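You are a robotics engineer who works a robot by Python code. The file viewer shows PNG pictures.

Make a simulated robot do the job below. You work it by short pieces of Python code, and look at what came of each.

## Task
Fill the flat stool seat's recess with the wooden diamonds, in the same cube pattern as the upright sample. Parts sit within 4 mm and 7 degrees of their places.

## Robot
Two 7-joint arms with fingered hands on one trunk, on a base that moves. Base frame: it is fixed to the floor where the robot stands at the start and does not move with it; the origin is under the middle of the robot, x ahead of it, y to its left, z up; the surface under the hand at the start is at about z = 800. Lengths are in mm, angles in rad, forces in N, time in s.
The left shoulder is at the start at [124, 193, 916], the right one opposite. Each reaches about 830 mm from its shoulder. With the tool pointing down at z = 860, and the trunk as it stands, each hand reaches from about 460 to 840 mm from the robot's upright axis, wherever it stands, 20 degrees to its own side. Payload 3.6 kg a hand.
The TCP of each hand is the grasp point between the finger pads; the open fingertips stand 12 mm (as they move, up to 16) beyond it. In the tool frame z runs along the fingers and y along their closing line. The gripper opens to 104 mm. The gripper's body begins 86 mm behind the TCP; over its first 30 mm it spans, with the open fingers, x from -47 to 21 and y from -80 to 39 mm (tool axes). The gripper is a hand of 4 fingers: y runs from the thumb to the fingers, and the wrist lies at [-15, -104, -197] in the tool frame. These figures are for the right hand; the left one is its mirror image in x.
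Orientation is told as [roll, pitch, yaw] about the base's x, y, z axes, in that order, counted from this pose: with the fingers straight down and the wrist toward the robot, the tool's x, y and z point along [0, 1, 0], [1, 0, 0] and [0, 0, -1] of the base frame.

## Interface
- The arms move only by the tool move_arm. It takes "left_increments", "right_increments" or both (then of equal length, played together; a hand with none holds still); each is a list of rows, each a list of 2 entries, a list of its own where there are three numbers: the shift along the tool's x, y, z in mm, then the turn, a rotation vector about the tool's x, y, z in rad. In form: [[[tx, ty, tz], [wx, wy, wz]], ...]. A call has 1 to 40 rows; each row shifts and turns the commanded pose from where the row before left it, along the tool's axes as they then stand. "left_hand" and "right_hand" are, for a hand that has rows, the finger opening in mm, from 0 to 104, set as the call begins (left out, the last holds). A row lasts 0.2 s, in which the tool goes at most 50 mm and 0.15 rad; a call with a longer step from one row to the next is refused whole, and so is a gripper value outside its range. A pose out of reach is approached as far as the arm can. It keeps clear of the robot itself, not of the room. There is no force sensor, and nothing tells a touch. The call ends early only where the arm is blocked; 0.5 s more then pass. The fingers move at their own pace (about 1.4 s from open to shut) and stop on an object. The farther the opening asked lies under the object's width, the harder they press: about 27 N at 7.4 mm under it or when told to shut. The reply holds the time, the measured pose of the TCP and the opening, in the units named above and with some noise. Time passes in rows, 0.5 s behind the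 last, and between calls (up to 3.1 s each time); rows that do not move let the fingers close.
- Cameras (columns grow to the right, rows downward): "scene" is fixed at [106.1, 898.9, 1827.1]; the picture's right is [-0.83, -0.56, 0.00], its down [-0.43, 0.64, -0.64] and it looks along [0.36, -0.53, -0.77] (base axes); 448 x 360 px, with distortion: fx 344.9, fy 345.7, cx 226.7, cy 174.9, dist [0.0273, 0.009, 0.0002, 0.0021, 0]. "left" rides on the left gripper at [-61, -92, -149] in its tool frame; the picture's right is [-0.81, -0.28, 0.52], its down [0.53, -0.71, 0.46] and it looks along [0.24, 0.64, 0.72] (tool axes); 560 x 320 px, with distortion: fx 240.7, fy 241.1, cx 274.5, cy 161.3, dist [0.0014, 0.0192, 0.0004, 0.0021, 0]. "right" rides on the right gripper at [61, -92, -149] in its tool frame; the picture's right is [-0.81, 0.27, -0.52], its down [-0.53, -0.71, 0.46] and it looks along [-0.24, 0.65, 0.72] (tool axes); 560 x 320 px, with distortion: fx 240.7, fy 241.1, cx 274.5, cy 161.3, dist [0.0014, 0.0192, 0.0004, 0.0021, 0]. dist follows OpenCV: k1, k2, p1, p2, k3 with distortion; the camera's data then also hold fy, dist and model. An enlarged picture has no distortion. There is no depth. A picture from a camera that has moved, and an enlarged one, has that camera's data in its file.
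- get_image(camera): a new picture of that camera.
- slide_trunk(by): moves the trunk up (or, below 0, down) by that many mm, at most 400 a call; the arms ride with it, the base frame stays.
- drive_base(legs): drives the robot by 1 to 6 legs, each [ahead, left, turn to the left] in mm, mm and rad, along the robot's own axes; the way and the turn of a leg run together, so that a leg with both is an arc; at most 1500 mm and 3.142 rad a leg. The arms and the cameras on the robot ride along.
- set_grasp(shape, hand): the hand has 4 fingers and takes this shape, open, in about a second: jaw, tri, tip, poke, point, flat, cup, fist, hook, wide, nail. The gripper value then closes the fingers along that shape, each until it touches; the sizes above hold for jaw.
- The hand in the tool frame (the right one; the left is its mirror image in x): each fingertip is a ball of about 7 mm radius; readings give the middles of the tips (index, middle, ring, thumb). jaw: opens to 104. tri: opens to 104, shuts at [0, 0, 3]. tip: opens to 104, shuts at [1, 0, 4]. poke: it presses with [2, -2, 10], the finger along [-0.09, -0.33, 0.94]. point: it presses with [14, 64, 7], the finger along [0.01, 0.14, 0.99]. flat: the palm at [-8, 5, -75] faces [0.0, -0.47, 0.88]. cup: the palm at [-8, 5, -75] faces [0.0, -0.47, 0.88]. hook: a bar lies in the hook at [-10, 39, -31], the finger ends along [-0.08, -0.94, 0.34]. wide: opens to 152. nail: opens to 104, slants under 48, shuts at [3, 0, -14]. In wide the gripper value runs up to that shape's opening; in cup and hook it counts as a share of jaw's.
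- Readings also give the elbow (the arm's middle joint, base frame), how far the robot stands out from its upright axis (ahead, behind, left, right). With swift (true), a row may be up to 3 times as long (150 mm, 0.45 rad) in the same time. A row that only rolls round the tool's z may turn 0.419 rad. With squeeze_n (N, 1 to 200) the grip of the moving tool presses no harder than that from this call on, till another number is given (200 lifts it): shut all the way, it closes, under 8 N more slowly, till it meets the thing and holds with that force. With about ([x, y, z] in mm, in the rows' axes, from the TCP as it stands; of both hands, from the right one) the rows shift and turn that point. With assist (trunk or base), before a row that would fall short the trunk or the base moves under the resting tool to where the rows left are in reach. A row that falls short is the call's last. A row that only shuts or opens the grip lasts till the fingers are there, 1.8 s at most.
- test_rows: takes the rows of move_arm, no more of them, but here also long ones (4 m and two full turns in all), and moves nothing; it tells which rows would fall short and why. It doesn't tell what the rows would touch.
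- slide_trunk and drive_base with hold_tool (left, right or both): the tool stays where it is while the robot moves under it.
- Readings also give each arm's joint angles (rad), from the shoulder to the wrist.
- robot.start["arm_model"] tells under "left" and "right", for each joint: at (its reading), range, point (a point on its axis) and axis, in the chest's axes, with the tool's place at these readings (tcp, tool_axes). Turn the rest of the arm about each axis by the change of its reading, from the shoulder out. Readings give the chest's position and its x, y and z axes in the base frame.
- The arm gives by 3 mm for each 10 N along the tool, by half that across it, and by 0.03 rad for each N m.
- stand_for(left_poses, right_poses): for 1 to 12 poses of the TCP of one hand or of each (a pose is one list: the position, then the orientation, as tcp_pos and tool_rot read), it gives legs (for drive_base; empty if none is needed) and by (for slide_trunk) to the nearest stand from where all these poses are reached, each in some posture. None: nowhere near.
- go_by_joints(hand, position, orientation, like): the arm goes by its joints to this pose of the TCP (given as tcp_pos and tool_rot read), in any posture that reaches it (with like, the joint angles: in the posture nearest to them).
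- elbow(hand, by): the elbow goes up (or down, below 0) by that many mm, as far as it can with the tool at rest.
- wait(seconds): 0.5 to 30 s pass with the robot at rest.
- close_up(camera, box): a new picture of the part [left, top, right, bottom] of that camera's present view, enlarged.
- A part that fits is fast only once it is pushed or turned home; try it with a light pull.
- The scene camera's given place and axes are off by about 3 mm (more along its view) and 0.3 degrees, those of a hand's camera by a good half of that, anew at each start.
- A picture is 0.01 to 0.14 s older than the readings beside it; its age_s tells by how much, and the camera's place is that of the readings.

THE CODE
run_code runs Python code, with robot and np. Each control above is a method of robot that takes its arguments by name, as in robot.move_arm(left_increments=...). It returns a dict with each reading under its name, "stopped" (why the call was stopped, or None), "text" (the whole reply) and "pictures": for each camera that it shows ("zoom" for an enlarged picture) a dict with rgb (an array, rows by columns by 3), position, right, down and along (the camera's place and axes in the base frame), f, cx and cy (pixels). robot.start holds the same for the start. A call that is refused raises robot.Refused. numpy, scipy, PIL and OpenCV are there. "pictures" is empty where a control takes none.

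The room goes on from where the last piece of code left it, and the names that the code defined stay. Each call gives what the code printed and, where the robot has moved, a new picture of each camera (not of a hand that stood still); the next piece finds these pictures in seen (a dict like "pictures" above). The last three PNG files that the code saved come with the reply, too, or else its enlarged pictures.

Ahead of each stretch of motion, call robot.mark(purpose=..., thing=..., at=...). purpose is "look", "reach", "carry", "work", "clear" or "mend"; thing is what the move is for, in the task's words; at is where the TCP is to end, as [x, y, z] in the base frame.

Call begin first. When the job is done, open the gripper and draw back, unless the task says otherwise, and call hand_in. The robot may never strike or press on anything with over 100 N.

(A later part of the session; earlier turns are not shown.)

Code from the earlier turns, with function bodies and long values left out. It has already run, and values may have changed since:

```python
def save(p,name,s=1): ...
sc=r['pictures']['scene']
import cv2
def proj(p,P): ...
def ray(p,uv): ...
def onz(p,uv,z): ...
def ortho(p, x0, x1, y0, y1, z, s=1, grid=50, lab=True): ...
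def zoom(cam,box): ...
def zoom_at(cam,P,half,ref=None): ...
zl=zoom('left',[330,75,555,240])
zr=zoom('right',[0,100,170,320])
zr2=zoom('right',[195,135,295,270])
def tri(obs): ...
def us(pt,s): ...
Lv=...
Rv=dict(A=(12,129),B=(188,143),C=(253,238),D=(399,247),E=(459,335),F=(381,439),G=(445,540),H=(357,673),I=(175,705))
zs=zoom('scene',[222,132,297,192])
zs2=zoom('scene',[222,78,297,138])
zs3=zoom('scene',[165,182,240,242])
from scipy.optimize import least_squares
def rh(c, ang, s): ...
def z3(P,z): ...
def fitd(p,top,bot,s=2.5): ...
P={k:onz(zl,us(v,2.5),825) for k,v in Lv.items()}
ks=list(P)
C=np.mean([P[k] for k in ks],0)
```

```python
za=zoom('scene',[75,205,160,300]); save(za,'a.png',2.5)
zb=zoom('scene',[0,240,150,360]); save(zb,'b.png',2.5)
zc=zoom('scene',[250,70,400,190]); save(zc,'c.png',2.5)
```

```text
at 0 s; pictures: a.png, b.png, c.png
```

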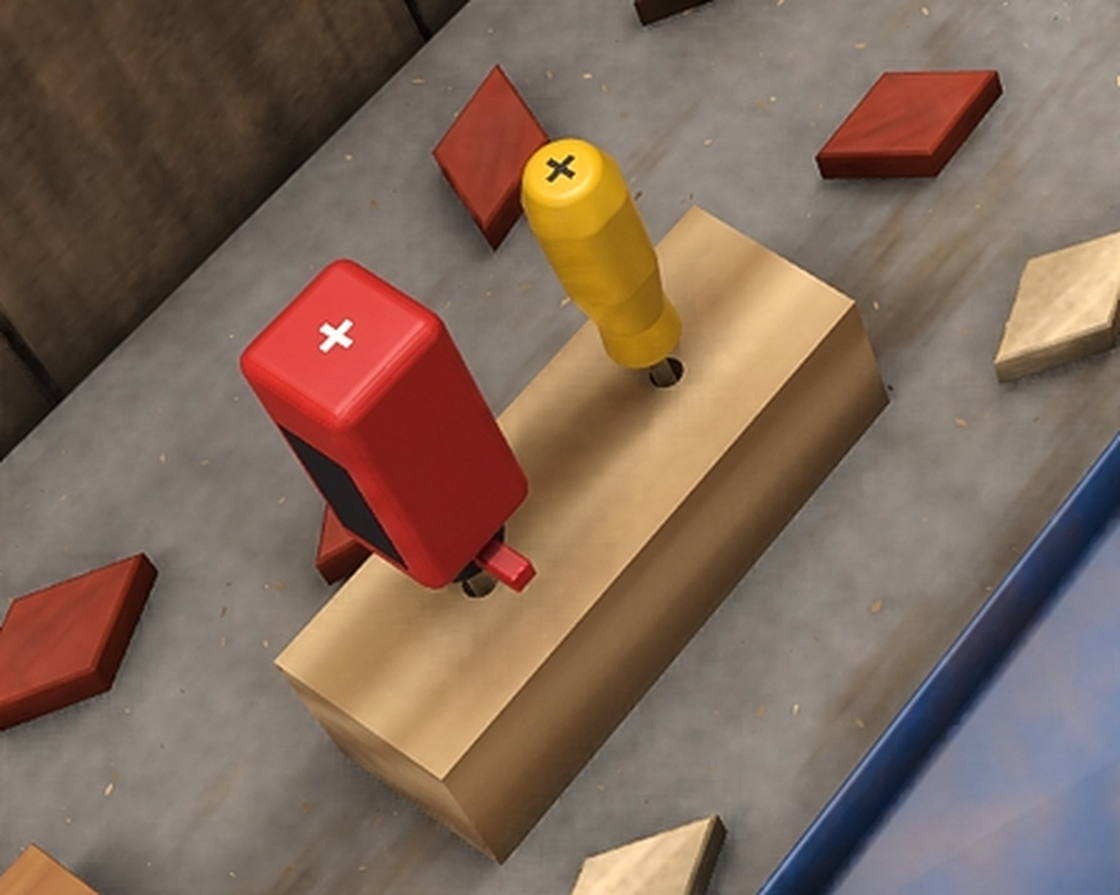

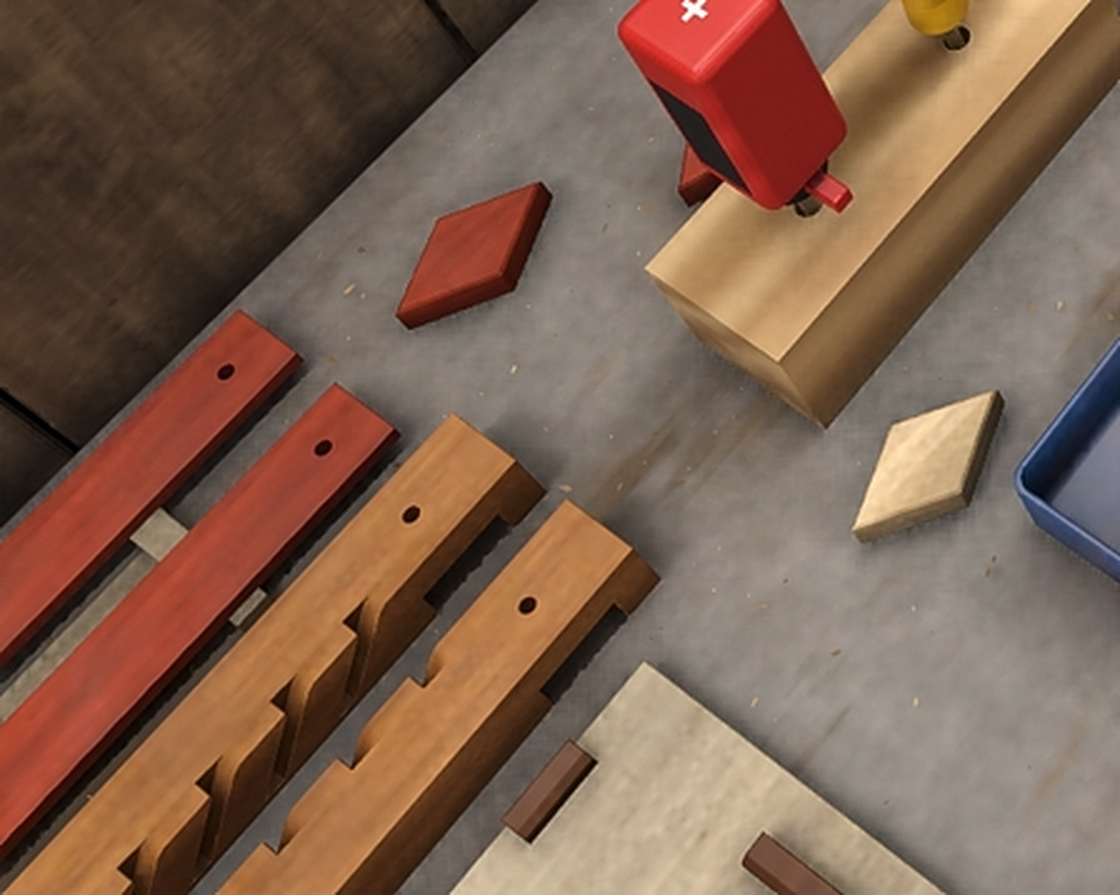

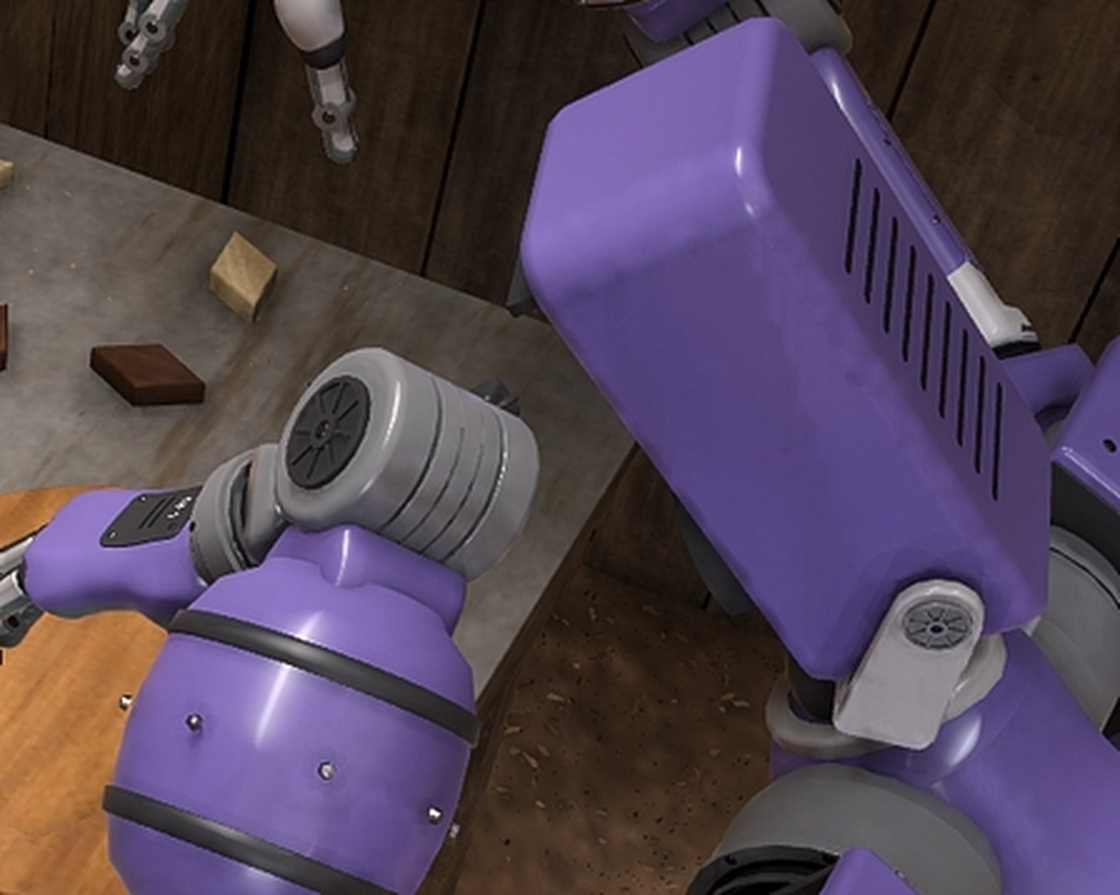

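```python
def vert(p,bot,top,s=2.5,z0=800):
    B=onz(p,us(bot,s),z0); d=ray(p,us(top,s)); t=(B-p['position'])[:2]@d[:2]/(d[:2]@d[:2]); return B,(p['position']+t*d)
print(vert(za,(502,863),(443,778)),vert(za,(889,401),(853,302)))
hb=vert(za,(502,863),(443,778))[1][2]
for uv in [(443,778),(853,302),(697,206),(275,661)]: print('block',onz(za,us(uv,2.5),hb).round(0))
print('yellow',vert(za,(666,373),(560,168),z0=hb))
print('red',vert(za,(478,583),(336,335),z0=hb))
hr=vert(za,(478,583),(336,335),z0=hb)[1][2]
for uv in [(343,258),(445,322),(342,428),(238,362)]: print('redtop',onz(za,us(uv,2.5),hr-5).round(0))
print('hidden red',[onz(za,us(uv,2.5),816).round(0) for uv in [(316,562),(327,505),(362,543)]],onz(za,us((328,586),2.5),800))
print('table back edge',[onz(za,us(uv,2.5),800).round(0) for uv in [(0,462),(470,0)]], onz(zs2,us((181,45),2.5),800),onz(zs2,us((1119,388),2.5),800), onz(zc,us((640,447),2.5),800))
print(onz(zc,us((495,395),2.5),816))
# arm model
from scipy.spatial.transform import Rotation as Rot
AM=robot.start['arm_model']
R0=np.array([[0,1,0],[1,0,0],[0,0,-1.]]).T
def rpy2R(r): return Rot.from_euler('xyz',r).as_matrix()@R0
def R2rpy(R): return Rot.from_matrix(R@R0.T).as_euler('xyz')
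def rod(a,t):
    K=np.array([[0,-a[2],a[1]],[a[2],0,-a[0]],[-a[1],a[0],0]]); return np.eye(3)+np.sin(t)*K+(1-np.cos(t))*K@K
def fk(h,q,chest):
    m=AM[h]; R=np.eye(3); t=np.zeros(3); pts=[]; axs=[]
    for i in range(7):
        a=np.array(m['axis'][i]); a=a/np.linalg.norm(a); p=np.array(m['point'][i])
        pts.append(R@p+t); axs.append(R@a)
        Ri=rod(a,q[i]-m['at'][i]); t=t+R@(p-Ri@p); R=R@Ri
    cp,cR=chest
    return cp+cR@(R@np.array(m['tcp'])+t), cR@R@np.array(m['tool_axes']).T, cp+np.array(pts)@cR.T, np.array(axs)@cR.T
def chest_of(r): return (np.array(r['chest position']),np.array(r['chest axes']).T)
st=robot.start
for h in ('left','right'):
    p,R,pts,ax=fk(h,st[h+'_joint angles'],chest_of(st)); print(p.round(1),R2rpy(R).round(3)); print(pts.round(0))
print(robot.stand_for(left_poses=[[500,80,840,0,0,0],[500,80,840,0,0,-1.0],[780,812,820,0,0,0.5]]))
```

```text
(array([603.24168696, 781.34299359, 800.        ]), array([603.19541179, 781.14764146, 869.25789466])) (array([611.35887206, 591.85183468, 800.        ]), array([611.56360383, 592.18923548, 869.2906358 ]))
block [603. 781. 869.]
block [612. 592. 869.]
block [680. 595. 869.]
block [673. 784. 869.]
yellow (array([644.05234632, 645.90769085, 869.25789466]), array([645.41235746, 648.84088048, 997.99276347]))
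red (array([640.62566509, 731.55240415, 869.25789466]), array([ 640.02061017,  729.64375205, 1024.60527541]))
redtop [ 660.  711. 1020.]
redtop [ 621.  709. 1020.]
redtop [ 620.  747. 1020.]
redtop [ 659.  750. 1020.]
hidden red [array([720., 747., 816.]), array([733., 731., 816.]), array([713., 734., 816.])] [719.82460257 748.40025429 800.        ]
table back edge [array([847., 781., 800.]), array([857., 555., 800.])] [ 892.06993522 -317.51673218  800.        ] [ 553.68988436 -333.53348774  800.        ] [ 339.02438867 -269.77304889  800.        ]
[ 421.92372988 -245.25255191  816.        ]
[ 418.   230.  1003.7] [0.001 0.001 0.   ]
[[ 124.  125.  917.]
 [ 124.  193.  917.]
 [ 164.  275.  937.]
 [ 269.  456. 1008.]
 [ 294.  399. 1082.]
 [ 314.  245. 1201.]
 [ 347.  245. 1157.]]
[ 557.  -118.1 1040.4] [ 0.    -0.002 -0.001]
[[ 124. -124.  917.]
 [ 124. -192.  917.]
 [ 199. -240.  947.]
 [ 379. -329. 1038.]
 [ 418. -276. 1108.]
 [ 452. -133. 1237.]
 [ 485. -133. 1194.]]
{'stopped': None, 'text': 'legs: [[150.0, 300.0, 0.0], [0.0, 0.0, -0.262]]\nby: 0.0', 'legs': [[150.0, 300.0, 0.0], [0.0, 0.0, -0.262]], 'by': 0.0, 'pictures': {}}
at 0 s; pictures: scene
```

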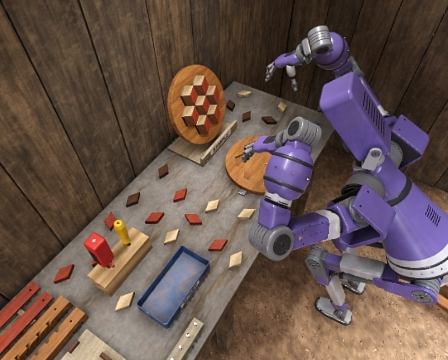

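```python
zd=zoom('scene',[190,150,448,360]); save(zd,'a.png',2.5)
print('toe',onz(sc,(316,300),30),onz(sc,(350,320),30))
ze=zoom('right',[190,160,450,320]); save(ze,'b.png',2)
zf=zoom('scene',[100,40,280,190]); save(zf,'c.png',2.5)
```

```text
toe [ 87.75534383 107.40748998  30.        ] [-91.97130352 102.19315529  30.        ]
at 0 s; pictures: a.png, b.png, c.png
```

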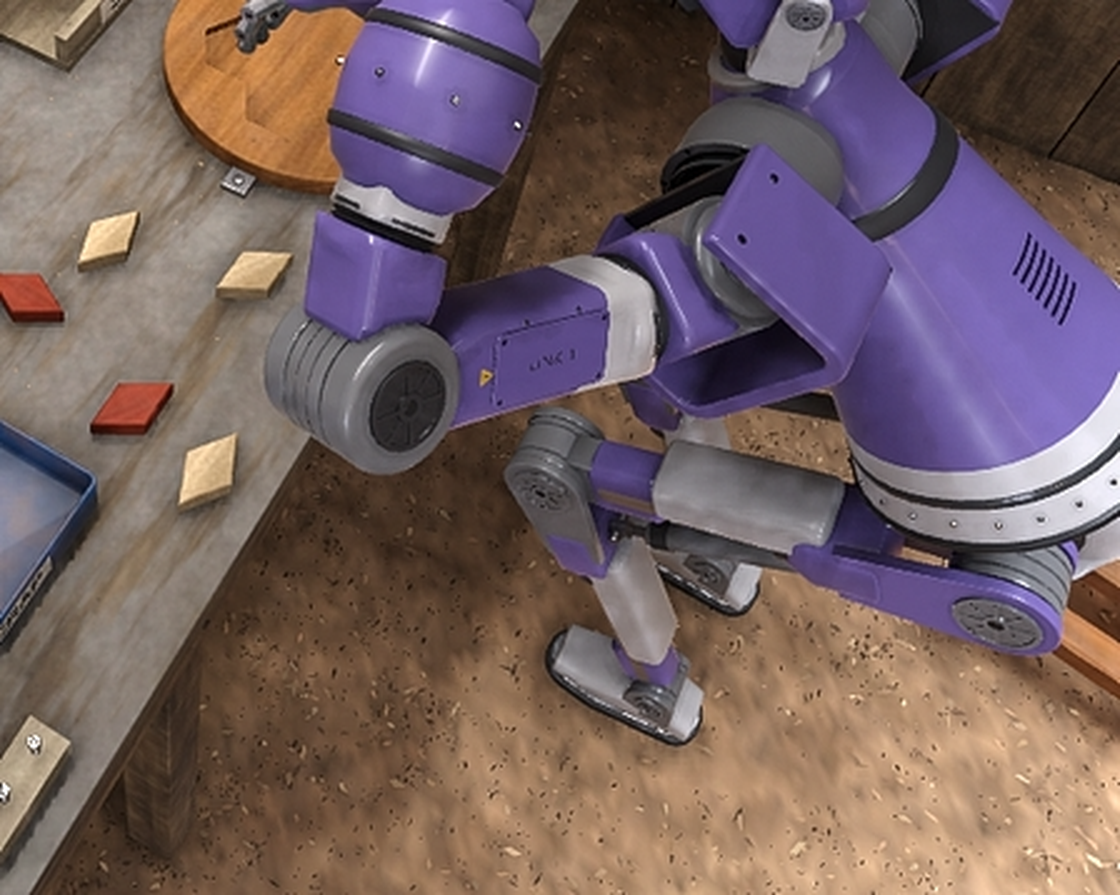

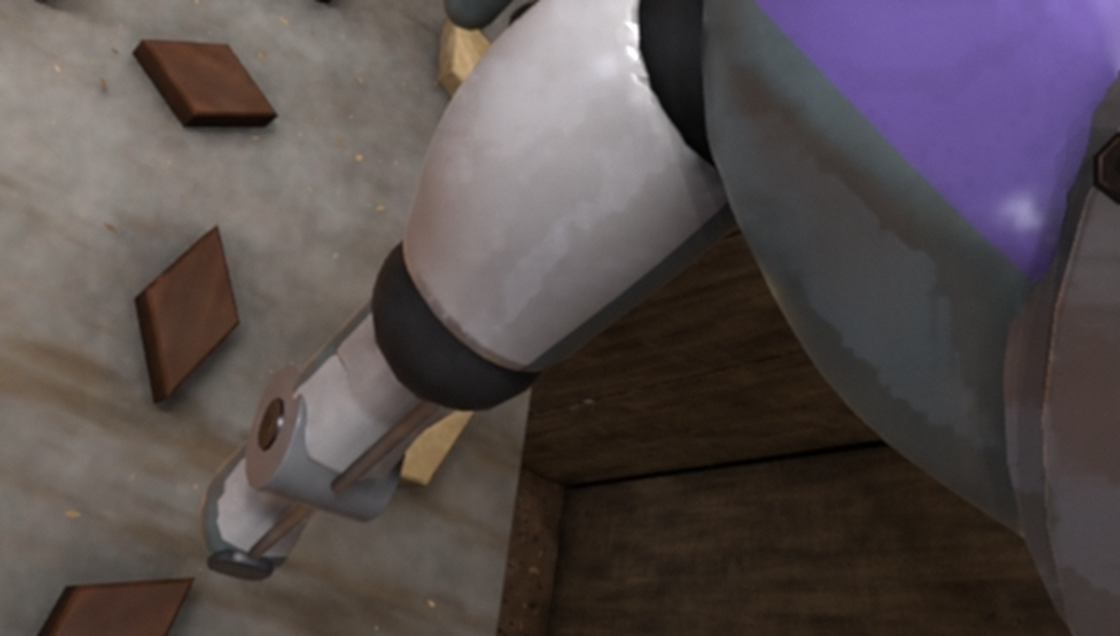

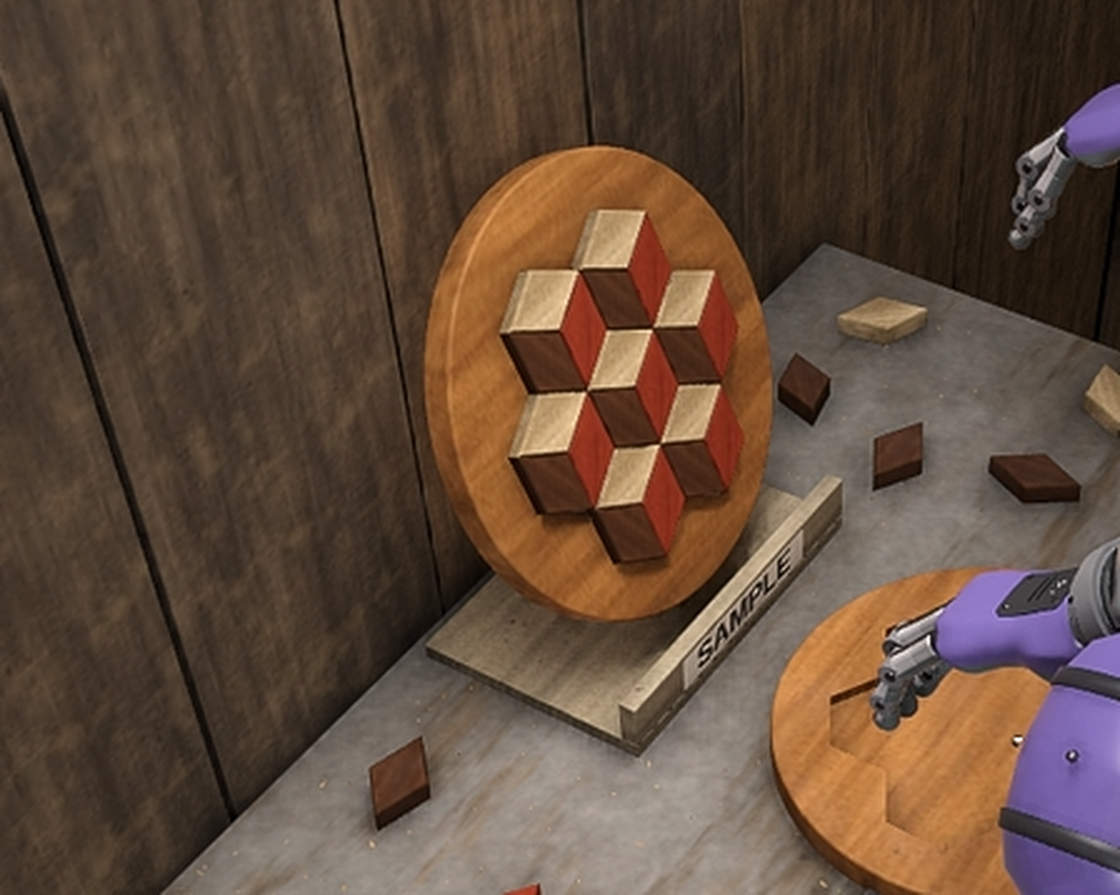

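```python
print('right wall',onz(ze,us((565,490),2),0),onz(ze,us((556,630),2),0))
def ik(h,p,R,chest,q0,it=60,mid_w=0.02):
    m=AM[h]; lo,hi=np.array(m['range']).T; q=np.array(q0,float); mid=(lo+hi)/2; span=(hi-lo)/2
    for k in range(it):
        pp,RR,pts,ax=fk(h,q,chest)
        e=np.r_[(p-pp)/300,Rot.from_matrix(R@RR.T).as_rotvec()]
        J=np.r_[np.cross(ax,pp-pts).T/300,ax.T]
        Jp=J.T@np.linalg.inv(J@J.T+1e-3*np.eye(6))
        g=-((q-mid)/span)**7*0.3
        dq=Jp@e+(np.eye(7)-Jp@J)@g*(1 if k<it-10 else 0)
        n=np.abs(dq).max()
        if n>0.3: dq*=0.3/n
        q=np.clip(q+dq,lo,hi)
    pp,RR,pts,ax=fk(h,q,chest)
    err=np.linalg.norm(p-pp)+300*np.linalg.norm(Rot.from_matrix(R@RR.T).as_rotvec())
    return q,err,np.minimum(q-lo,hi-q).min(),pts
def Ryaw(y): return rpy2R([0,0,y])
def chest_at(base,dz=0):
    # guess for the raised trunk
    bow=0.739*(1-dz/386); x=109.7*(1-dz/386)
    Rb=Rot.from_euler('z',base[2]).as_matrix()
    return (np.array([base[0],base[1],0])+Rb@np.array([x,0,930+dz]),Rb@Rot.from_euler('y',bow).as_matrix())
def scan(h,P,chest,yaws):
    out=[]
    for y in yaws:
        q,err,mg,pts=ik(h,np.array(P,float),Ryaw(np.radians(y)),chest,st[h+'_joint angles'])
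        out.append('%4d:%s'%(y,('%.2f'%mg) if err<3 else ' -- '))
    return ' '.join(out)
for base,dz in [((0,0,0),0),((80,0,0),0),((100,0,0),150)]:
    ch=chest_at(base,dz); print(base,dz)
    for h in ('left','right'):
        for P in [(420,80,830),(580,80,830),(497,170,830),(497,-10,830)]:
            print(h,P,scan(h,P,ch,[-88,-58,-28,2,32,62,92]))
```

```text
right wall [ 938.94227339 -984.47784353    0.        ] [  766.19583208 -1003.02273828     0.        ]
(0, 0, 0) 0
left (420, 80, 830)  -88:0.32  -58:0.13  -28:0.00    2:0.00   32:0.11   62:0.05   92: -- 
left (580, 80, 830)  -88:0.53  -58:0.66  -28:0.58    2:0.40   32:0.22   62:0.13   92:0.06
left (497, 170, 830)  -88:0.51  -58:0.44  -28:0.26    2:0.18   32:0.14   62:0.04   92:0.02
left (497, -10, 830)  -88:0.63  -58:0.47  -28:0.37    2:0.30   32:0.17   62:0.10   92:0.04
right (420, 80, 830)  -88:0.01  -58:0.07  -28:0.14    2:0.26   32:0.28   62:0.34   92: -- 
right (580, 80, 830)  -88: --   -58:0.13  -28:0.27    2:0.40   32:0.52   62:0.02   92: -- 
right (497, 170, 830)  -88: --   -58: --   -28:0.14    2:0.32   32:0.46   62:0.38   92: -- 
right (497, -10, 830)  -88:0.04  -58:0.10  -28:0.19    2:0.34   32:0.34   62:0.16   92: -- 
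(80, 0, 0) 0
left (420, 80, 830)  -88:0.04  -58: --   -28: --     2: --    32: --    62: --    92: -- 
left (580, 80, 830)  -88:0.58  -58:0.42  -28:0.27    2:0.25   32:0.16   62:0.09   92:0.04
left (497, 170, 830)  -88:0.35  -58:0.15  -28: --     2: --    32: --    62:0.00   92: -- 
left (497, -10, 830)  -88:0.37  -58:0.19  -28:0.12    2:0.18   32:0.13   62:0.04   92: -- 
right (420, 80, 830)  -88:0.02  -58:0.05  -28:0.09    2:0.18   32:0.10   62:0.11   92:0.17
right (580, 80, 830)  -88:0.00  -58:0.10  -28:0.20    2:0.34   32:0.50   62:0.30   92: -- 
right (497, 170, 830)  -88: --   -58: --   -28:0.11    2:0.25   32:0.41   62:0.53   92: -- 
right (497, -10, 830)  -88:0.03  -58:0.07  -28:0.14    2:0.12   32:0.08   62:0.19   92: -- 
(100, 0, 0) 150
left (420, 80, 830)  -88:0.03  -58: --   -28: --     2: --    32: --    62: --    92: -- 
left (580, 80, 830)  -88:0.67  -58:0.44  -28:0.28    2:0.26   32:0.34   62:0.30   92:0.04
left (497, 170, 830)  -88:0.36  -58:0.15  -28: --     2: --    32: --    62:0.12   92: -- 
left (497, -10, 830)  -88:0.38  -58:0.19  -28:0.10    2:0.16   32:0.32   62:0.03   92: -- 
right (420, 80, 830)  -88:0.10  -58:0.09  -28:0.16    2:0.18   32:0.07   62:0.09   92:0.25
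right (580, 80, 830)  -88:0.10  -58:0.20  -28:0.36    2:0.56   32:0.53   62:0.41   92: -- 
right (497, 170, 830)  -88: --   -58: --   -28:0.05    2:0.21   32:0.41   62:0.55   92: -- 
right (497, -10, 830)  -88:0.32  -58:0.36  -28:0.25    2:0.10   32:0.07   62:0.19   92: --
at 0 s; pictures: none, as the robot has not moved
```

```python
from scipy.ndimage import map_coordinates, gaussian_filter
SIDE=41.0; TH=16.0; CH=0.7
def prism_edges(p,V,B,sil_only=False):
    # V top vertices (4x3, ccw from above), B bottom vertices; returns visible edges (a,b,kind)
    cam=p['position']; up=np.cross(V[1]-V[0],V[2]-V[1]); up/=np.linalg.norm(up)
    vis=[]
    for i in range(4):
        n=np.cross(V[(i+1)%4]-V[i],up); vis.append(n@(cam-V[i])>0)
    E=[]
    for i in range(4):
        j=(i+1)%4
        if vis[i]:
            E.append((('B',i),('B',j),'bot'))
            if not sil_only: E.append((('V',i),('V',j),'crease'))
        else: E.append((('V',i),('V',j),'top'))
        if vis[i]!=vis[i-1]: E.append((('V',i),('B',i),'vert'))
    return E
def edge_search(img,uv,nrm,rng,sig=1.0,tang=None,step=0.25):
    # strongest colour step along the normal; returns offsets and strengths
    ts=np.arange(-rng-1,rng+1.01,step)
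    prof=0
    offs=[-2,-1,0,1,2]
    tg=np.c_[-nrm[:,1],nrm[:,0]]
    for o in offs:
        pts=uv[:,None,:]+ts[None,:,None]*nrm[:,None,:]+o*tg[:,None,:]
        prof=prof+np.stack([map_coordinates(img[...,c],[pts[...,1],pts[...,0]],order=1,mode='nearest') for c in range(3)],-1)
    prof/=len(offs)
    from scipy.ndimage import gaussian_filter1d
    g=np.linalg.norm(gaussian_filter1d(prof,sig/step,axis=1,order=1)/step,axis=-1)
    w=np.exp(-0.5*(ts/(rng*1.2))**2); k=(g*w).argmax(1)
    return ts[k],g[np.arange(len(k)),k]
def fit_piece(p,x0,z_top=816.,side=SIDE,rngs=(14,8,4,3),free=(),draw=None,kinds=('top','bot','vert')):
    img=p['rgb'].astype(np.float32); H,W=img.shape[:2]
    x=np.array([x0[0],x0[1],x0[2],z_top,side,TH],float); idx=[0,1,2]+[{'z':3,'side':4,'th':5}[f] for f in free]
    def verts(x):
        r=rh(x[:2],x[2],x[4]); return {'V':z3(r,x[3]-CH*0.5),'B':z3(r,x[3]-x[5]+CH*0.5)}
    for rng in rngs:
        D=verts(x); E=[e for e in prism_edges(p,D['V'],D['B']) if e[2] in kinds]
        samp=[]
        for a,b,kind in E:
            ts=np.linspace(0.1,0.9,14) if kind!='vert' else np.linspace(0.3,0.7,3)
            A,Bq=D[a[0]][a[1]],D[b[0]][b[1]]
            uv=proj(p,A+ts[:,None]*(Bq-A)); d=proj(p,Bq)-proj(p,A); d/=np.linalg.norm(d); n=np.tile([-d[1],d[0]],(len(ts),1))
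            o,g=edge_search(img,uv,n,rng)
            ok=(uv[:,0]>3)&(uv[:,0]<W-4)&(uv[:,1]>3)&(uv[:,1]<H-4)&(g>2.0)
            samp.append((a,b,ts[ok],(uv+o[:,None]*n)[ok],n[ok]))
        def f(y):
            xx=x.copy(); xx[idx]=y; D=verts(xx); r=[]
            for a,b,ts,uv,n in samp:
                A,Bq=D[a[0]][a[1]],D[b[0]][b[1]]
                r.append(((proj(p,A+ts[:,None]*(Bq-A))-uv)*n).sum(1))
            return np.concatenate(r)
        s=least_squares(f,x[idx],loss='cauchy',f_scale=max(0.7,rng/5),x_scale=np.array([1,1,0.03,1,1,1])[idx]); x[idx]=s.x
    r=f(s.x)
    if draw is not None:
        D=verts(x); sc_=draw.shape[1]/W
        for a,b,kind in prism_edges(p,D['V'],D['B']):
            A=(proj(p,D[a[0]][a[1]])+.5)*sc_-.5;Bq=(proj(p,D[b[0]][b[1]])+.5)*sc_-.5
            cv2.line(draw,tuple((A*16).astype(int)),tuple((Bq*16).astype(int)),(0,255,0),1,cv2.LINE_AA,4)
    return x,float(np.median(np.abs(r))),float((np.abs(r)<1.5).mean())
guess=dict(d1=(797,324,-62),d2=(797,489,-84),r1=(671,378,-86),r2=(683,503,62),r3=(563,434,0),r4=(440,465,60),r5=(797,598,-46),r6=(777,814,90),
 l1=(540,352,88),l2=(427,308,60),l3=(362,476,90),l4=(585,527,88),l5=(559,770,88),d3=(801,-150,-41),d4=(700,-124,-88),d5=(601,-157,10),l6=(796,-256,35),l7=(597,-273,-55))
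PS={}; tiles=[]
for k,(x,y,a) in guess.items():
    z=zoom_at('scene',[x,y,810],22,sc); im=z['rgb'].copy()
    best=None
    for da in (0,-10,10):
        r=fit_piece(z,(x,y,np.radians(a+da)),rngs=(24,14,8,4,3))
        if best is None or r[2]>best[2]: best=r
    X,med,inl=fit_piece(z,best[0][:3],rngs=(3,),draw=im)
    PS[k]=X[:3]; print(k,X[:2].round(1),np.degrees(X[2]).round(1),round(med,2),round(inl,2))
    cv2.putText(im,k,(5,25),0,0.8,(255,255,0),2); tiles.append(cv2.resize(im,(280,224),interpolation=cv2.INTER_AREA))
save(np.vstack([np.hstack(tiles[i*6:i*6+6]) for i in range(3)]),'a.png')
```

```text
d1 [790.2 329. ] -74.3 0.5 0.77
d2 [793.5 491.6] -90.2 0.26 0.89
r1 [664.9 381. ] -94.6 0.5 0.92
r2 [676.6 506.1] 65.2 0.51 0.92
r3 [562.4 435.2] 5.0 0.5 1.0
r4 [435.2 468. ] 63.1 0.51 1.0
r5 [791.6 600.5] -46.5 0.5 0.86
r6 [771.1 813.2] 87.9 0.69 0.95
l1 [539.3 353. ] 80.7 0.24 1.0
l2 [426.6 304.6] 61.6 0.24 0.9
l3 [358.4 479. ] 86.4 0.0 0.98
l4 [586.4 524.3] 84.8 0.25 0.93
l5 [561.  768.3] 83.9 0.21 0.89
d3 [ 795.8 -144.4] -45.5 0.27 1.0
d4 [ 695.2 -118.9] -88.5 0.5 0.77
d5 [ 599.7 -154.6] 8.0 0.28 0.97
l6 [ 791.2 -249. ] 41.6 0.24 0.97
l7 [ 595.  -264.3] -50.9 0.53 0.94
at 0 s; pictures: a.png
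```

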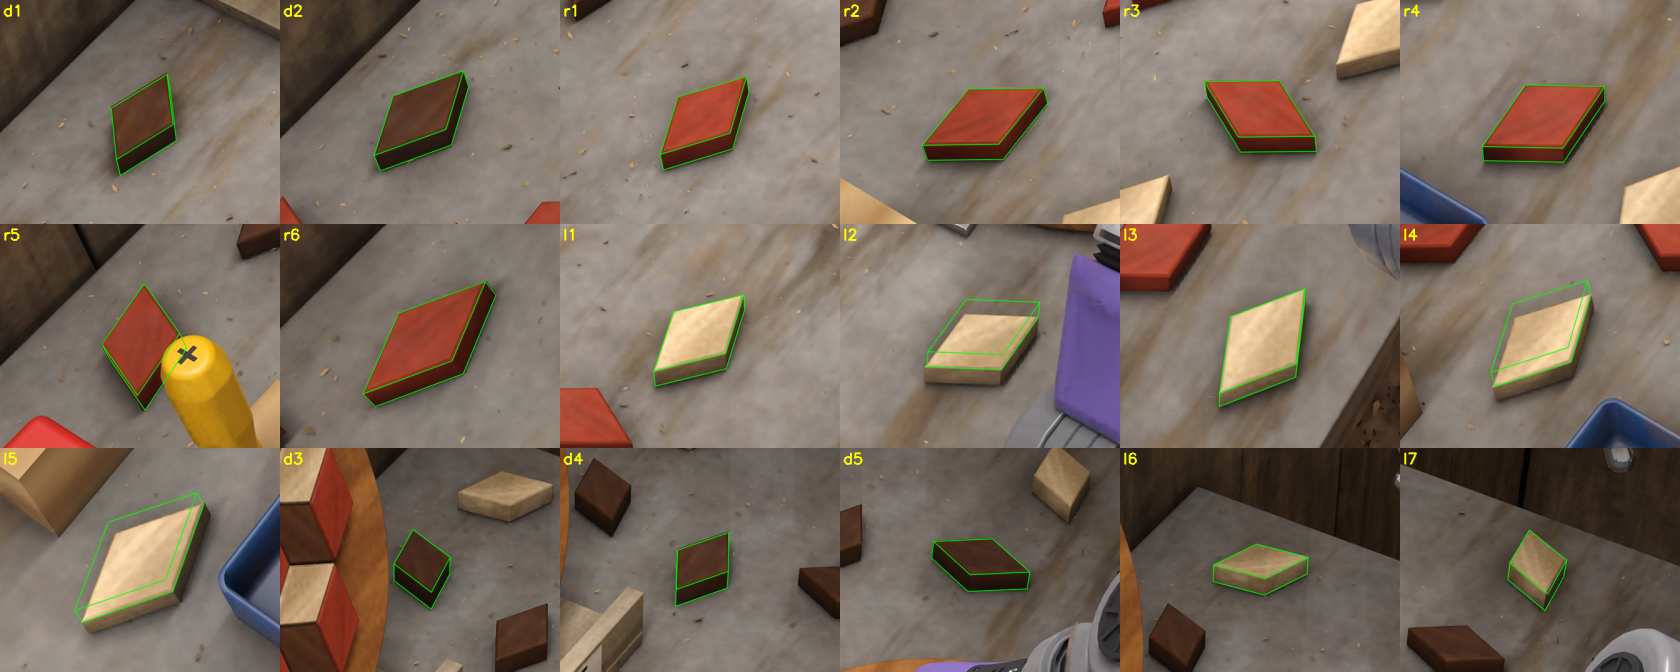

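```python
def grads(p,sig):
    img=np.sqrt(p['rgb'].astype(np.float32)+8)*16
    g=cv2.GaussianBlur(img,(0,0),sig)
    return cv2.Sobel(g,cv2.CV_32F,1,0,ksize=1)*0.5*sig,cv2.Sobel(g,cv2.CV_32F,0,1,ksize=1)*0.5*sig
def coarse_piece(p,x0,z_top=816.,span=10,step=1.5,aspan=12,astep=3,sig=None):
    scale=p['f']/np.linalg.norm(p['position']-np.array([x0[0],x0[1],z_top]))
    Gx,Gy=grads(p,max(1.0,scale*step*0.6)); H,W=Gx.shape[:2]
    d=np.arange(-span,span+.01,step); DX,DY=np.meshgrid(d,d,indexing='ij'); sh=np.c_[DX.ravel(),DY.ravel(),np.zeros(DX.size)]
    best=(-1,None)
    for da in np.radians(np.arange(-aspan,aspan+.01,astep)):
        r=rh(x0[:2],x0[2]+da,SIDE); D={'V':z3(r,z_top-.35),'B':z3(r,z_top-TH+.35)}
        P=[];N=[]
        for a,b,kind in prism_edges(p,D['V'],D['B']):
            A,B=D[a[0]][a[1]],D[b[0]][b[1]]; ts=np.linspace(.08,.92,12 if kind!='vert' else 3)
            dd=proj(p,B)-proj(p,A); dd/=np.linalg.norm(dd)+1e-9
            P.append(A+ts[:,None]*(B-A)); N.append(np.tile([-dd[1],dd[0]],(len(ts),1)))
        P=np.concatenate(P);N=np.concatenate(N)
        uv=proj(p,P[None]+sh[:,None]).astype(np.float32)
        gx=cv2.remap(Gx,uv[...,0],uv[...,1],cv2.INTER_LINEAR); gy=cv2.remap(Gy,uv[...,0],uv[...,1],cv2.INTER_LINEAR)
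        gn=np.linalg.norm(gx*N[None,:,0,None]+gy*N[None,:,1,None],axis=-1); gt=np.linalg.norm(-gx*N[None,:,1,None]+gy*N[None,:,0,None],axis=-1)
        s=np.sqrt(np.clip(gn-gt,0,40)).mean(1); k=s.argmax()
        if s[k]>best[0]: best=(s[k],np.array([x0[0]+sh[k,0],x0[1]+sh[k,1],x0[2]+da]))
    return best[1],best[0]
def locate(p,x0,z_top=816.,span=10,draw=None,free=(),aspan=12):
    x,s=coarse_piece(p,x0,z_top,span=span,aspan=aspan)
    scale=p['f']/np.linalg.norm(p['position']-np.array([x0[0],x0[1],z_top]))
    X,med,inl=fit_piece(p,x,z_top,rngs=(max(3,2*scale),max(2.5,1.2*scale),max(2,0.8*scale)),draw=draw,free=free)
    return X,s,med,inl
tiles=[]
for k in list(PS):
    z=zoom_at('scene',[PS[k][0],PS[k][1],810],22,sc); im=z['rgb'].copy()
    X,s,med,inl=locate(z,PS[k],span=14,draw=im)
    PS[k]=X[:3]; print(k,X[:2].round(1),np.degrees(X[2]).round(1),round(s,2),round(med,2),round(inl,2))
    cv2.putText(im,k,(5,25),0,0.8,(255,255,0),2); tiles.append(cv2.resize(im,(280,224),interpolation=cv2.INTER_AREA))
save(np.vstack([np.hstack(tiles[i*6:i*6+6]) for i in range(3)]),'a.png')
tiles=[]; PH={}
rr=robot.get_image(camera='right')['pictures']['right']
for k,g in dict(d3=PS['d3']+[9,0,0],d4=PS['d4']+[9,0,0],d5=PS['d5']+[9,0,0],d6=np.array([488,-175,np.radians(-45)])).items():
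    z=zoom_at('right',[g[0],g[1],810],46,rr); im=z['rgb'].copy()
    X,s,med,inl=locate(z,g,span=12,draw=im,aspan=21); PH[k]=X[:3]
    print(k,X[:2].round(1),np.degrees(X[2]).round(1),round(s,2),round(med,2),round(inl,2)); tiles.append(im)
save(np.vstack([np.hstack(tiles[:2]),np.hstack(tiles[2:])]),'b.png')
```

```text
d1 [791.  328.3] -74.2 4.64 0.47 1.0
d2 [793.2 491.7] -90.3 5.09 0.46 1.0
r1 [664.9 381.1] -94.7 5.27 0.47 1.0
r2 [676.4 506. ] 65.1 5.2 0.6 1.0
r3 [562.2 435.2] 5.1 4.77 0.59 1.0
r4 [435.1 468.1] 63.0 4.57 0.55 1.0
r5 [791.7 601. ] -47.6 4.02 0.45 0.98
r6 [771.1 813.1] 87.9 4.87 0.56 1.0
l1 [539.4 353. ] 80.7 4.78 0.2 1.0
l2 [422.1 313.6] 61.2 4.61 0.13 1.0
l3 [358.7 478.9] 86.4 4.95 0.23 1.0
l4 [579.7 529.7] 84.0 4.42 0.16 0.95
l5 [554.6 769.8] 83.8 4.74 0.04 0.95
d3 [ 796.1 -144.5] -45.5 4.72 0.24 1.0
d4 [ 694.9 -118.9] -88.4 4.66 0.5 1.0
d5 [ 599.9 -154.8] 8.0 4.58 0.38 1.0
l6 [ 791.3 -249.1] 41.6 3.86 0.23 0.98
l7 [ 594.8 -264.1] -51.0 3.78 0.4 1.0
d3 [ 805.3 -143.9] -44.6 4.35 0.58 0.73
d4 [ 704.4 -119.1] -88.6 4.77 0.59 0.73
d5 [ 609.  -154.5] 7.0 4.32 0.43 0.95
d6 [ 495.2 -173.8] -37.4 2.37 0.16 0.82
at 0 s; pictures: a.png, b.png
```

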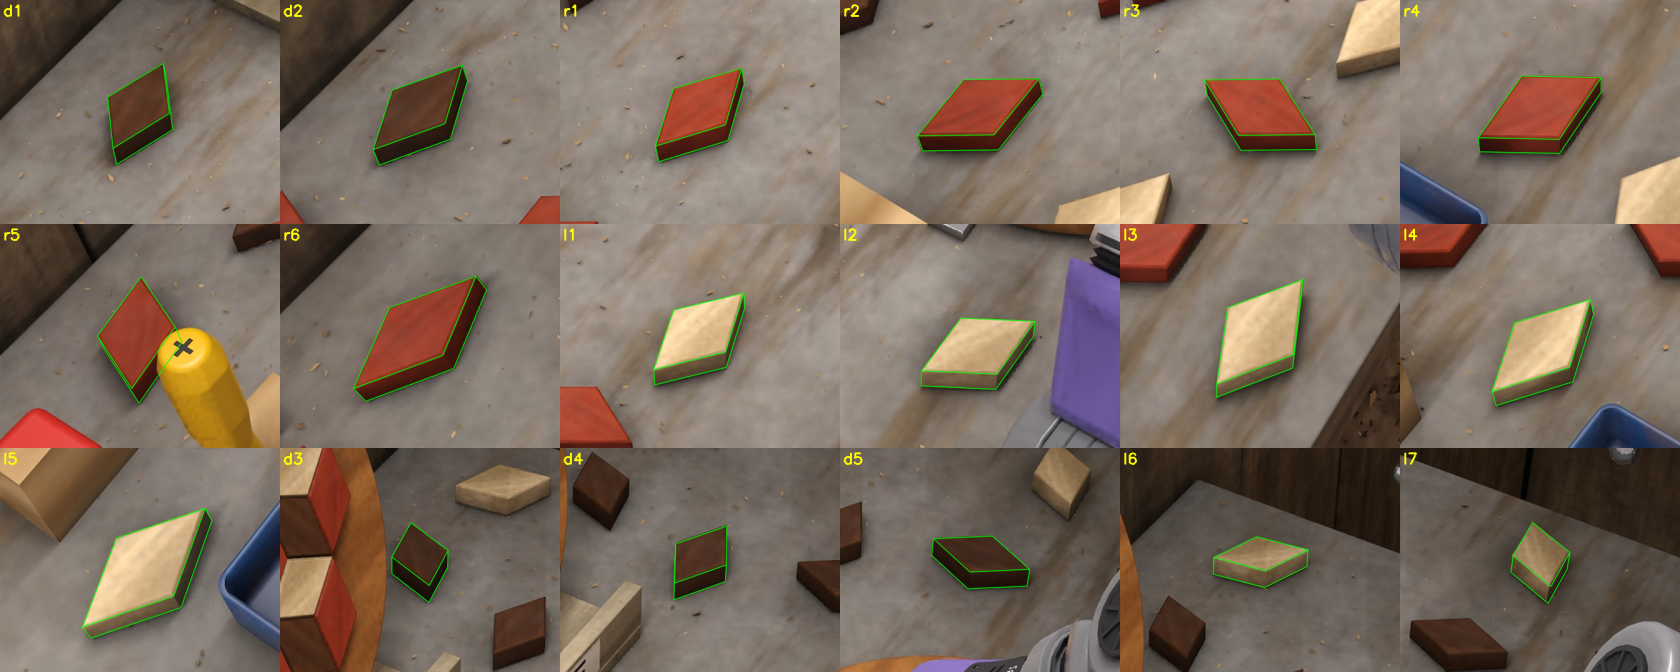

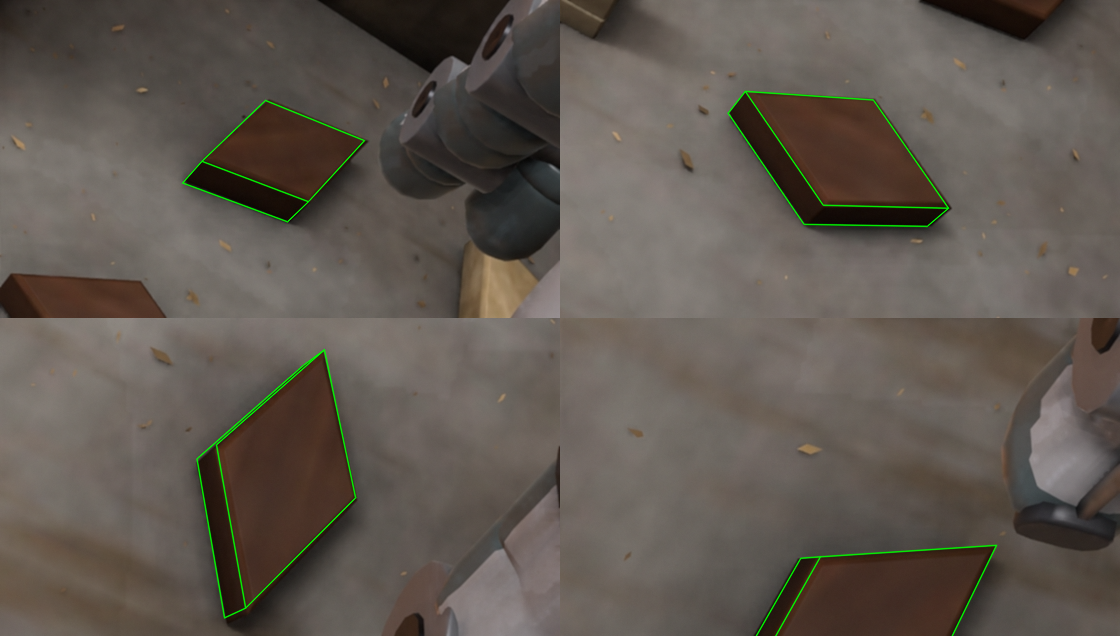

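```python
PC={k:v+np.array([7,0,0]) for k,v in PS.items()}
PC.update(PH); PC['r7']=np.array([730,712,np.radians(-84)]); PC['d7']=np.array([410,-245,0.])
def wrap(a): return (a+np.pi)%(2*np.pi)-np.pi
def options(k):
    a=np.degrees(PC[k][2]); out=[]
    for ch,n in (('+',a-60),('-',a+60)):
        n=(n+90)%180-90; out.append((ch,n))
        if abs(n)>55: out.append((ch,n-180*np.sign(n)))
    return out
def report(base,dz,keys):
    ch=chest_at(base,dz); print('STAND',base,dz)
    for k in keys:
        h='left' if PC[k][1]>80 else 'right'; s=''
        for c,n in options(k):
            q,err,mg,pts=ik(h,np.r_[PC[k][:2],822],Ryaw(np.radians(n)),ch,st[h+'_joint angles'])
            s+=' %s%4d:%s'%(c,n,('%.2f(e%.1f)'%(mg,q[3])) if err<3 else '--%d'%err)
        print(k,PC[k][:2].round(0),s)
report((0,0,0),0,sorted(PC))
report((50,0,0),0,sorted(PC))
```

```text
STAND (0, 0, 0) 0
d1 [798. 328.]  +  45:0.16(e0.2) - -14:--11
d2 [800. 492.]  +  29:--51 - -30:--111
d3 [ 805. -144.]  +  75:--491 +-104:--132 -  15:--34
d4 [ 704. -119.]  +  31:0.04(e1.3) - -28:0.42(e1.4)
d5 [ 609. -154.]  + -53:0.19(e1.7) -  66:--196 --113:0.01(e1.1)
d6 [ 495. -174.]  +  82:--194 + -97:0.00(e1.9) -  22:0.22(e2.3)
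d7 [ 410. -245.]  + -60:--9 + 120:--446 -  60:--151 --120:--24
l1 [546. 353.]  +  20:0.44(e2.0) - -39:0.67(e1.7)
l2 [429. 314.]  +   1:0.07(e2.4) - -58:0.44(e2.1) - 121:--77
l3 [366. 479.]  +  26:0.25(e2.3) - -33:0.55(e1.9)
l4 [587. 530.]  +  23:0.64(e1.5) - -36:0.44(e0.8)
l5 [562. 770.]  +  23:--79 - -36:--247
l6 [ 798. -249.]  + -18:0.48(e0.7) - -78:--50 - 101:--700
l7 [ 602. -264.]  +  68:--294 +-111:0.01(e1.3) -   8:0.45(e1.9)
r1 [672. 381.]  +  25:0.52(e1.5) - -34:0.60(e1.1)
r2 [683. 506.]  +   5:0.70(e0.9) - -54:--73
r3 [569. 435.]  + -54:0.42(e1.2) -  65:0.16(e1.8) --114:--109
r4 [442. 468.]  +   3:0.50(e2.0) - -56:0.45(e1.5) - 123:--105
r5 [799. 601.]  +  72:--130 +-107:--351 -  12:--130
r6 [778. 813.]  +  27:--275 - -32:--378
r7 [730. 712.]  +  36:--132 - -24:--231
STAND (50, 0, 0) 0
d1 [798. 328.]  +  45:0.44(e1.0) - -14:0.69(e0.9)
d2 [800. 492.]  +  29:0.43(e0.5) - -30:--72
d3 [ 805. -144.]  +  75:--448 +-104:--79 -  15:0.20(e1.1)
d4 [ 704. -119.]  +  31:0.20(e1.6) - -28:0.36(e1.6)
d5 [ 609. -154.]  + -53:0.14(e1.9) -  66:--149 --113:0.01(e1.4)
d6 [ 495. -174.]  +  82:--150 + -97:0.00(e2.1) -  22:0.05(e2.5)
d7 [ 410. -245.]  + -60:--79 + 120:--356 -  60:--144 --120:--30
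l1 [546. 353.]  +  20:0.29(e2.2) - -39:0.61(e1.9)
l2 [429. 314.]  +   1:--38 - -58:0.30(e2.2) - 121:--140
l3 [366. 479.]  +  26:0.17(e2.3) - -33:0.40(e1.9)
l4 [587. 530.]  +  23:0.66(e1.7) - -36:0.47(e1.1)
l5 [562. 770.]  +  23:--42 - -36:--223
l6 [ 798. -249.]  + -18:0.50(e1.2) - -78:0.29(e0.4) - 101:--659
l7 [ 602. -264.]  +  68:--247 +-111:0.00(e1.6) -   8:0.44(e2.1)
r1 [672. 381.]  +  25:0.48(e1.7) - -34:0.62(e1.4)
r2 [683. 506.]  +   5:0.69(e1.2) - -54:--28
r3 [569. 435.]  + -54:0.46(e1.4) -  65:0.09(e2.0) --114:--27
r4 [442. 468.]  +   3:0.39(e2.1) - -56:0.48(e1.7) - 123:--215
r5 [799. 601.]  +  72:--77 +-107:--308 -  12:--80
r6 [778. 813.]  +  27:--237 - -32:--356
r7 [730. 712.]  +  36:--88 - -24:--200
at 0 s; pictures: none, as the robot has not moved
```

```python
def unit(v): v=np.array(v,float); return v/np.linalg.norm(v,axis=-1,keepdims=True)
def rodv(a,t):
    K=np.array([[0,-a[2],a[1]],[a[2],0,-a[0]],[-a[1],a[0],0]]); t=np.asarray(t)[...,None,None]
    return np.eye(3)+np.sin(t)*K+(1-np.cos(t))*(K@K)
def sp1(a,u,v):
    up=u-(u@a)[...,None]*a; vp=v-(v@a)[...,None]*a
    return np.arctan2(np.cross(up,vp)@a,(up*vp).sum(-1))
def dec3(R,a1,a2,a3,sgn):
    v=R@a3; A=a1@a3; B=a1@np.cross(a2,a3); t2=np.arctan2(B,A)+sgn*np.arccos(np.clip((v@a1)/np.hypot(A,B),-1,1))
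    R2=rodv(a2,t2); t1=sp1(a1,R2@a3,v)
    t3=-sp1(a3,np.swapaxes(R2,-1,-2)@a1,np.swapaxes(R,-1,-2)@a1)
    return np.stack([t1,t2,t3],-1)
class Arm:
    def __init__(s,h):
        m=AM[h]; s.h=h; s.a=unit(m['axis']); s.p=np.array(m['point']); s.at=np.array(m['at']); s.lo,s.hi=np.array(m['range']).T
        s.S=s.p[1]; s.W=s.p[5]; s.Rt=np.array(m['tool_axes']).T; s.wt=s.Rt.T@(s.W-np.array(m['tcp']))
        s.q4=np.linspace(s.lo[3]+0.2,s.hi[3],400); s.w4=s.p[3]+rodv(s.a[3],s.q4-s.at[3])@(s.W-s.p[3]); s.d4=np.linalg.norm(s.w4-s.S,axis=1)
        I=np.eye(3)[None]
        s.sg1=[g for g in (1,-1) if np.abs(wrap(dec3(I,*s.a[:3],g))).max()<0.02][0]
        s.sg2=[g for g in (1,-1) if np.abs(wrap(dec3(I,*s.a[4:],g))).max()<0.02][0]
    def solve(s,p,R,chest,flip=False,n=72):
        cp,cR=chest; Rl=cR.T@R; W=cR.T@(p+R@s.wt-cp); d=np.linalg.norm(W-s.S)
        if d>s.d4.max() or d<s.d4.min(): return None
        q4=np.interp(-d,-s.d4,s.q4); R4=rod(s.a[3],q4-s.at[3]); w=unit(s.p[3]+R4@(s.W-s.p[3])-s.S); t=unit(W-s.S)
        ax=np.cross(w,t); Ra=rod(unit(ax),np.arctan2(np.linalg.norm(ax),w@t))
        Rs=rodv(t,np.linspace(-np.pi,np.pi,n,endpoint=False))@Ra
        q13=dec3(Rs,*s.a[:3],s.sg1); Rw=np.swapaxes(Rs@R4,-1,-2)@Rl@s.Rt.T
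        q57=dec3(Rw,*s.a[4:],-s.sg2 if flip else s.sg2)
        q=np.c_[q13,np.full(n,q4-s.at[3]),q57]+s.at; mid=(s.lo+s.hi)/2; q=wrap(q-mid)+mid
        E=cp+(s.S+Rs@(s.p[3]-s.S))@cR.T
        return q,np.minimum(q-s.lo,s.hi-q),E
    def best(s,p,R,chest,flip=False,zmin=930):
        r=s.solve(np.array(p,float),R,chest,flip)
        if r is None: return -1,None,None
        q,mg,E=r; m=mg.min(1); m=np.where((E[:,2]<zmin)&(E[:,0]>250),-0.5,m); k=m.argmax(); return m[k],q[k],E[k]
ARM={h:Arm(h) for h in ('left','right')}
print(ARM['left'].wt,ARM['left'].d4.max(),ARM['left'].d4.min())
TH0=np.radians(2.4); SC=np.array([497.5,80.5]); PITCH=42.0
def slots(SC,TH0,pitch=PITCH):
    out={}
    for i,a in zip((1,2,3,5,6,7,4),(30,-30,90,-90,150,-150,None)):
        c=np.array(SC,float)+(0 if a is None else pitch*np.sqrt(3)*np.array([np.cos(np.radians(a)+TH0),np.sin(np.radians(a)+TH0)]))
        for n,d,al in (('L',0,90),('D',120,30),('R',-120,-30)):
            out[n+str(i)]=np.r_[c+pitch/2*np.array([np.cos(np.radians(d)+TH0),np.sin(np.radians(d)+TH0)]),np.radians(al)+TH0]
    return out
SL=slots(SC,TH0)
def report(base,dz,keys,flip=False):
    ch=chest_at(base,dz); print('STAND',base,dz)
    for k in keys:
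        h='left' if PC[k][1]>80 else 'right'; s=''
        for c,n in options(k):
            m,q,E=ARM[h].best(np.r_[PC[k][:2],815],Ryaw(np.radians(n)),ch,flip and h=='right')
            s+=' %s%4d:%s'%(c,n,('%.2f'%m) if m>0 else ' -- ')
        print(k,PC[k][:2].round(0),s)
    for h in ('left','right'):
        for y in (-88,-28,32,92):
            ms=[ARM[h].best(np.r_[v[:2],835],Ryaw(np.radians(y)),ch,flip and h=='right')[0] for v in SL.values()]
            print(h,y,'min %.2f med %.2f n>0.1: %d'%(min(ms),np.median(ms),(np.array(ms)>0.1).sum()))
report((0,0,0),0,sorted(PC))
report((130,0,0),280,sorted(PC))
```

```text
[  14.9849  -104.37975 -197.2461 ] 602.7199961352686 241.9558756361686
STAND (0, 0, 0) 0
d1 [798. 328.]  +  45:0.27 - -14: -- 
d2 [800. 492.]  +  29: --  - -30: -- 
d3 [ 805. -144.]  +  75: --  +-104: --  -  15:0.19
d4 [ 704. -119.]  +  31:0.05 - -28:0.43
d5 [ 609. -154.]  + -53:0.22 -  66:0.40 --113:0.10
d6 [ 495. -174.]  +  82:0.51 + -97:0.02 -  22:0.21
d7 [ 410. -245.]  + -60: --  + 120:0.35 -  60:0.16 --120: -- 
l1 [546. 353.]  +  20:0.46 - -39:0.70
l2 [429. 314.]  +   1:0.06 - -58:0.44 - 121: -- 
l3 [366. 479.]  +  26:0.24 - -33:0.52
l4 [587. 530.]  +  23:0.66 - -36:0.52
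l5 [562. 770.]  +  23: --  - -36: -- 
l6 [ 798. -249.]  + -18:0.53 - -78: --  - 101: -- 
l7 [ 602. -264.]  +  68:0.61 +-111:0.09 -   8:0.47
r1 [672. 381.]  +  25:0.57 - -34:0.60
r2 [683. 506.]  +   5:0.62 - -54: -- 
r3 [569. 435.]  + -54:0.51 -  65:0.25 --114: -- 
r4 [442. 468.]  +   3:0.49 - -56:0.41 - 123:0.04
r5 [799. 601.]  +  72: --  +-107: --  -  12: -- 
r6 [778. 813.]  +  27: --  - -32: -- 
r7 [730. 712.]  +  36: --  - -24: -- 
left -88 min 0.34 med 0.58 n>0.1: 21
left -28 min -1.00 med 0.30 n>0.1: 17
left 32 min 0.04 med 0.16 n>0.1: 18
left 92 min -0.09 med 0.03 n>0.1: 0
right -88 min -1.00 med 0.03 n>0.1: 0
right -28 min 0.10 med 0.17 n>0.1: 21
right 32 min 0.18 med 0.47 n>0.1: 21
right 92 min 0.06 med 0.27 n>0.1: 19
STAND (130, 0, 0) 280
d1 [798. 328.]  +  45:0.79 - -14:0.68
d2 [800. 492.]  +  29: --  - -30: -- 
d3 [ 805. -144.]  +  75: --  +-104: --  -  15:0.37
d4 [ 704. -119.]  +  31:0.50 - -28:0.49
d5 [ 609. -154.]  + -53:0.48 -  66:0.64 --113:0.39
d6 [ 495. -174.]  +  82:0.55 + -97:0.35 -  22:0.18
d7 [ 410. -245.]  + -60:0.05 + 120:0.53 -  60:0.26 --120:0.35
l1 [546. 353.]  +  20:0.43 - -39:0.75
l2 [429. 314.]  +   1:0.13 - -58:0.45 - 121:0.10
l3 [366. 479.]  +  26:0.33 - -33:0.66
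l4 [587. 530.]  +  23:0.99 - -36:0.90
l5 [562. 770.]  +  23: --  - -36: -- 
l6 [ 798. -249.]  + -18:0.65 - -78: --  - 101: -- 
l7 [ 602. -264.]  +  68:0.97 +-111:0.39 -   8:0.35
r1 [672. 381.]  +  25:0.93 - -34:1.18
r2 [683. 506.]  +   5:1.04 - -54: -- 
r3 [569. 435.]  + -54:0.92 -  65:0.69 --114:0.43
r4 [442. 468.]  +   3:0.53 - -56:0.78 - 123:0.23
r5 [799. 601.]  +  72: --  +-107: --  -  12: -- 
r6 [778. 813.]  +  27: --  - -32: -- 
r7 [730. 712.]  +  36: --  - -24: -- 
left -88 min 0.25 med 0.50 n>0.1: 21
left -28 min -1.00 med 0.23 n>0.1: 16
left 32 min 0.03 med 0.30 n>0.1: 19
left 92 min -0.06 med 0.04 n>0.1: 6
right -88 min -0.16 med 0.13 n>0.1: 11
right -28 min 0.10 med 0.29 n>0.1: 21
right 32 min 0.02 med 0.24 n>0.1: 18
right 92 min 0.31 med 0.48 n>0.1: 21
at 0 s; pictures: none, as the robot has not moved
```

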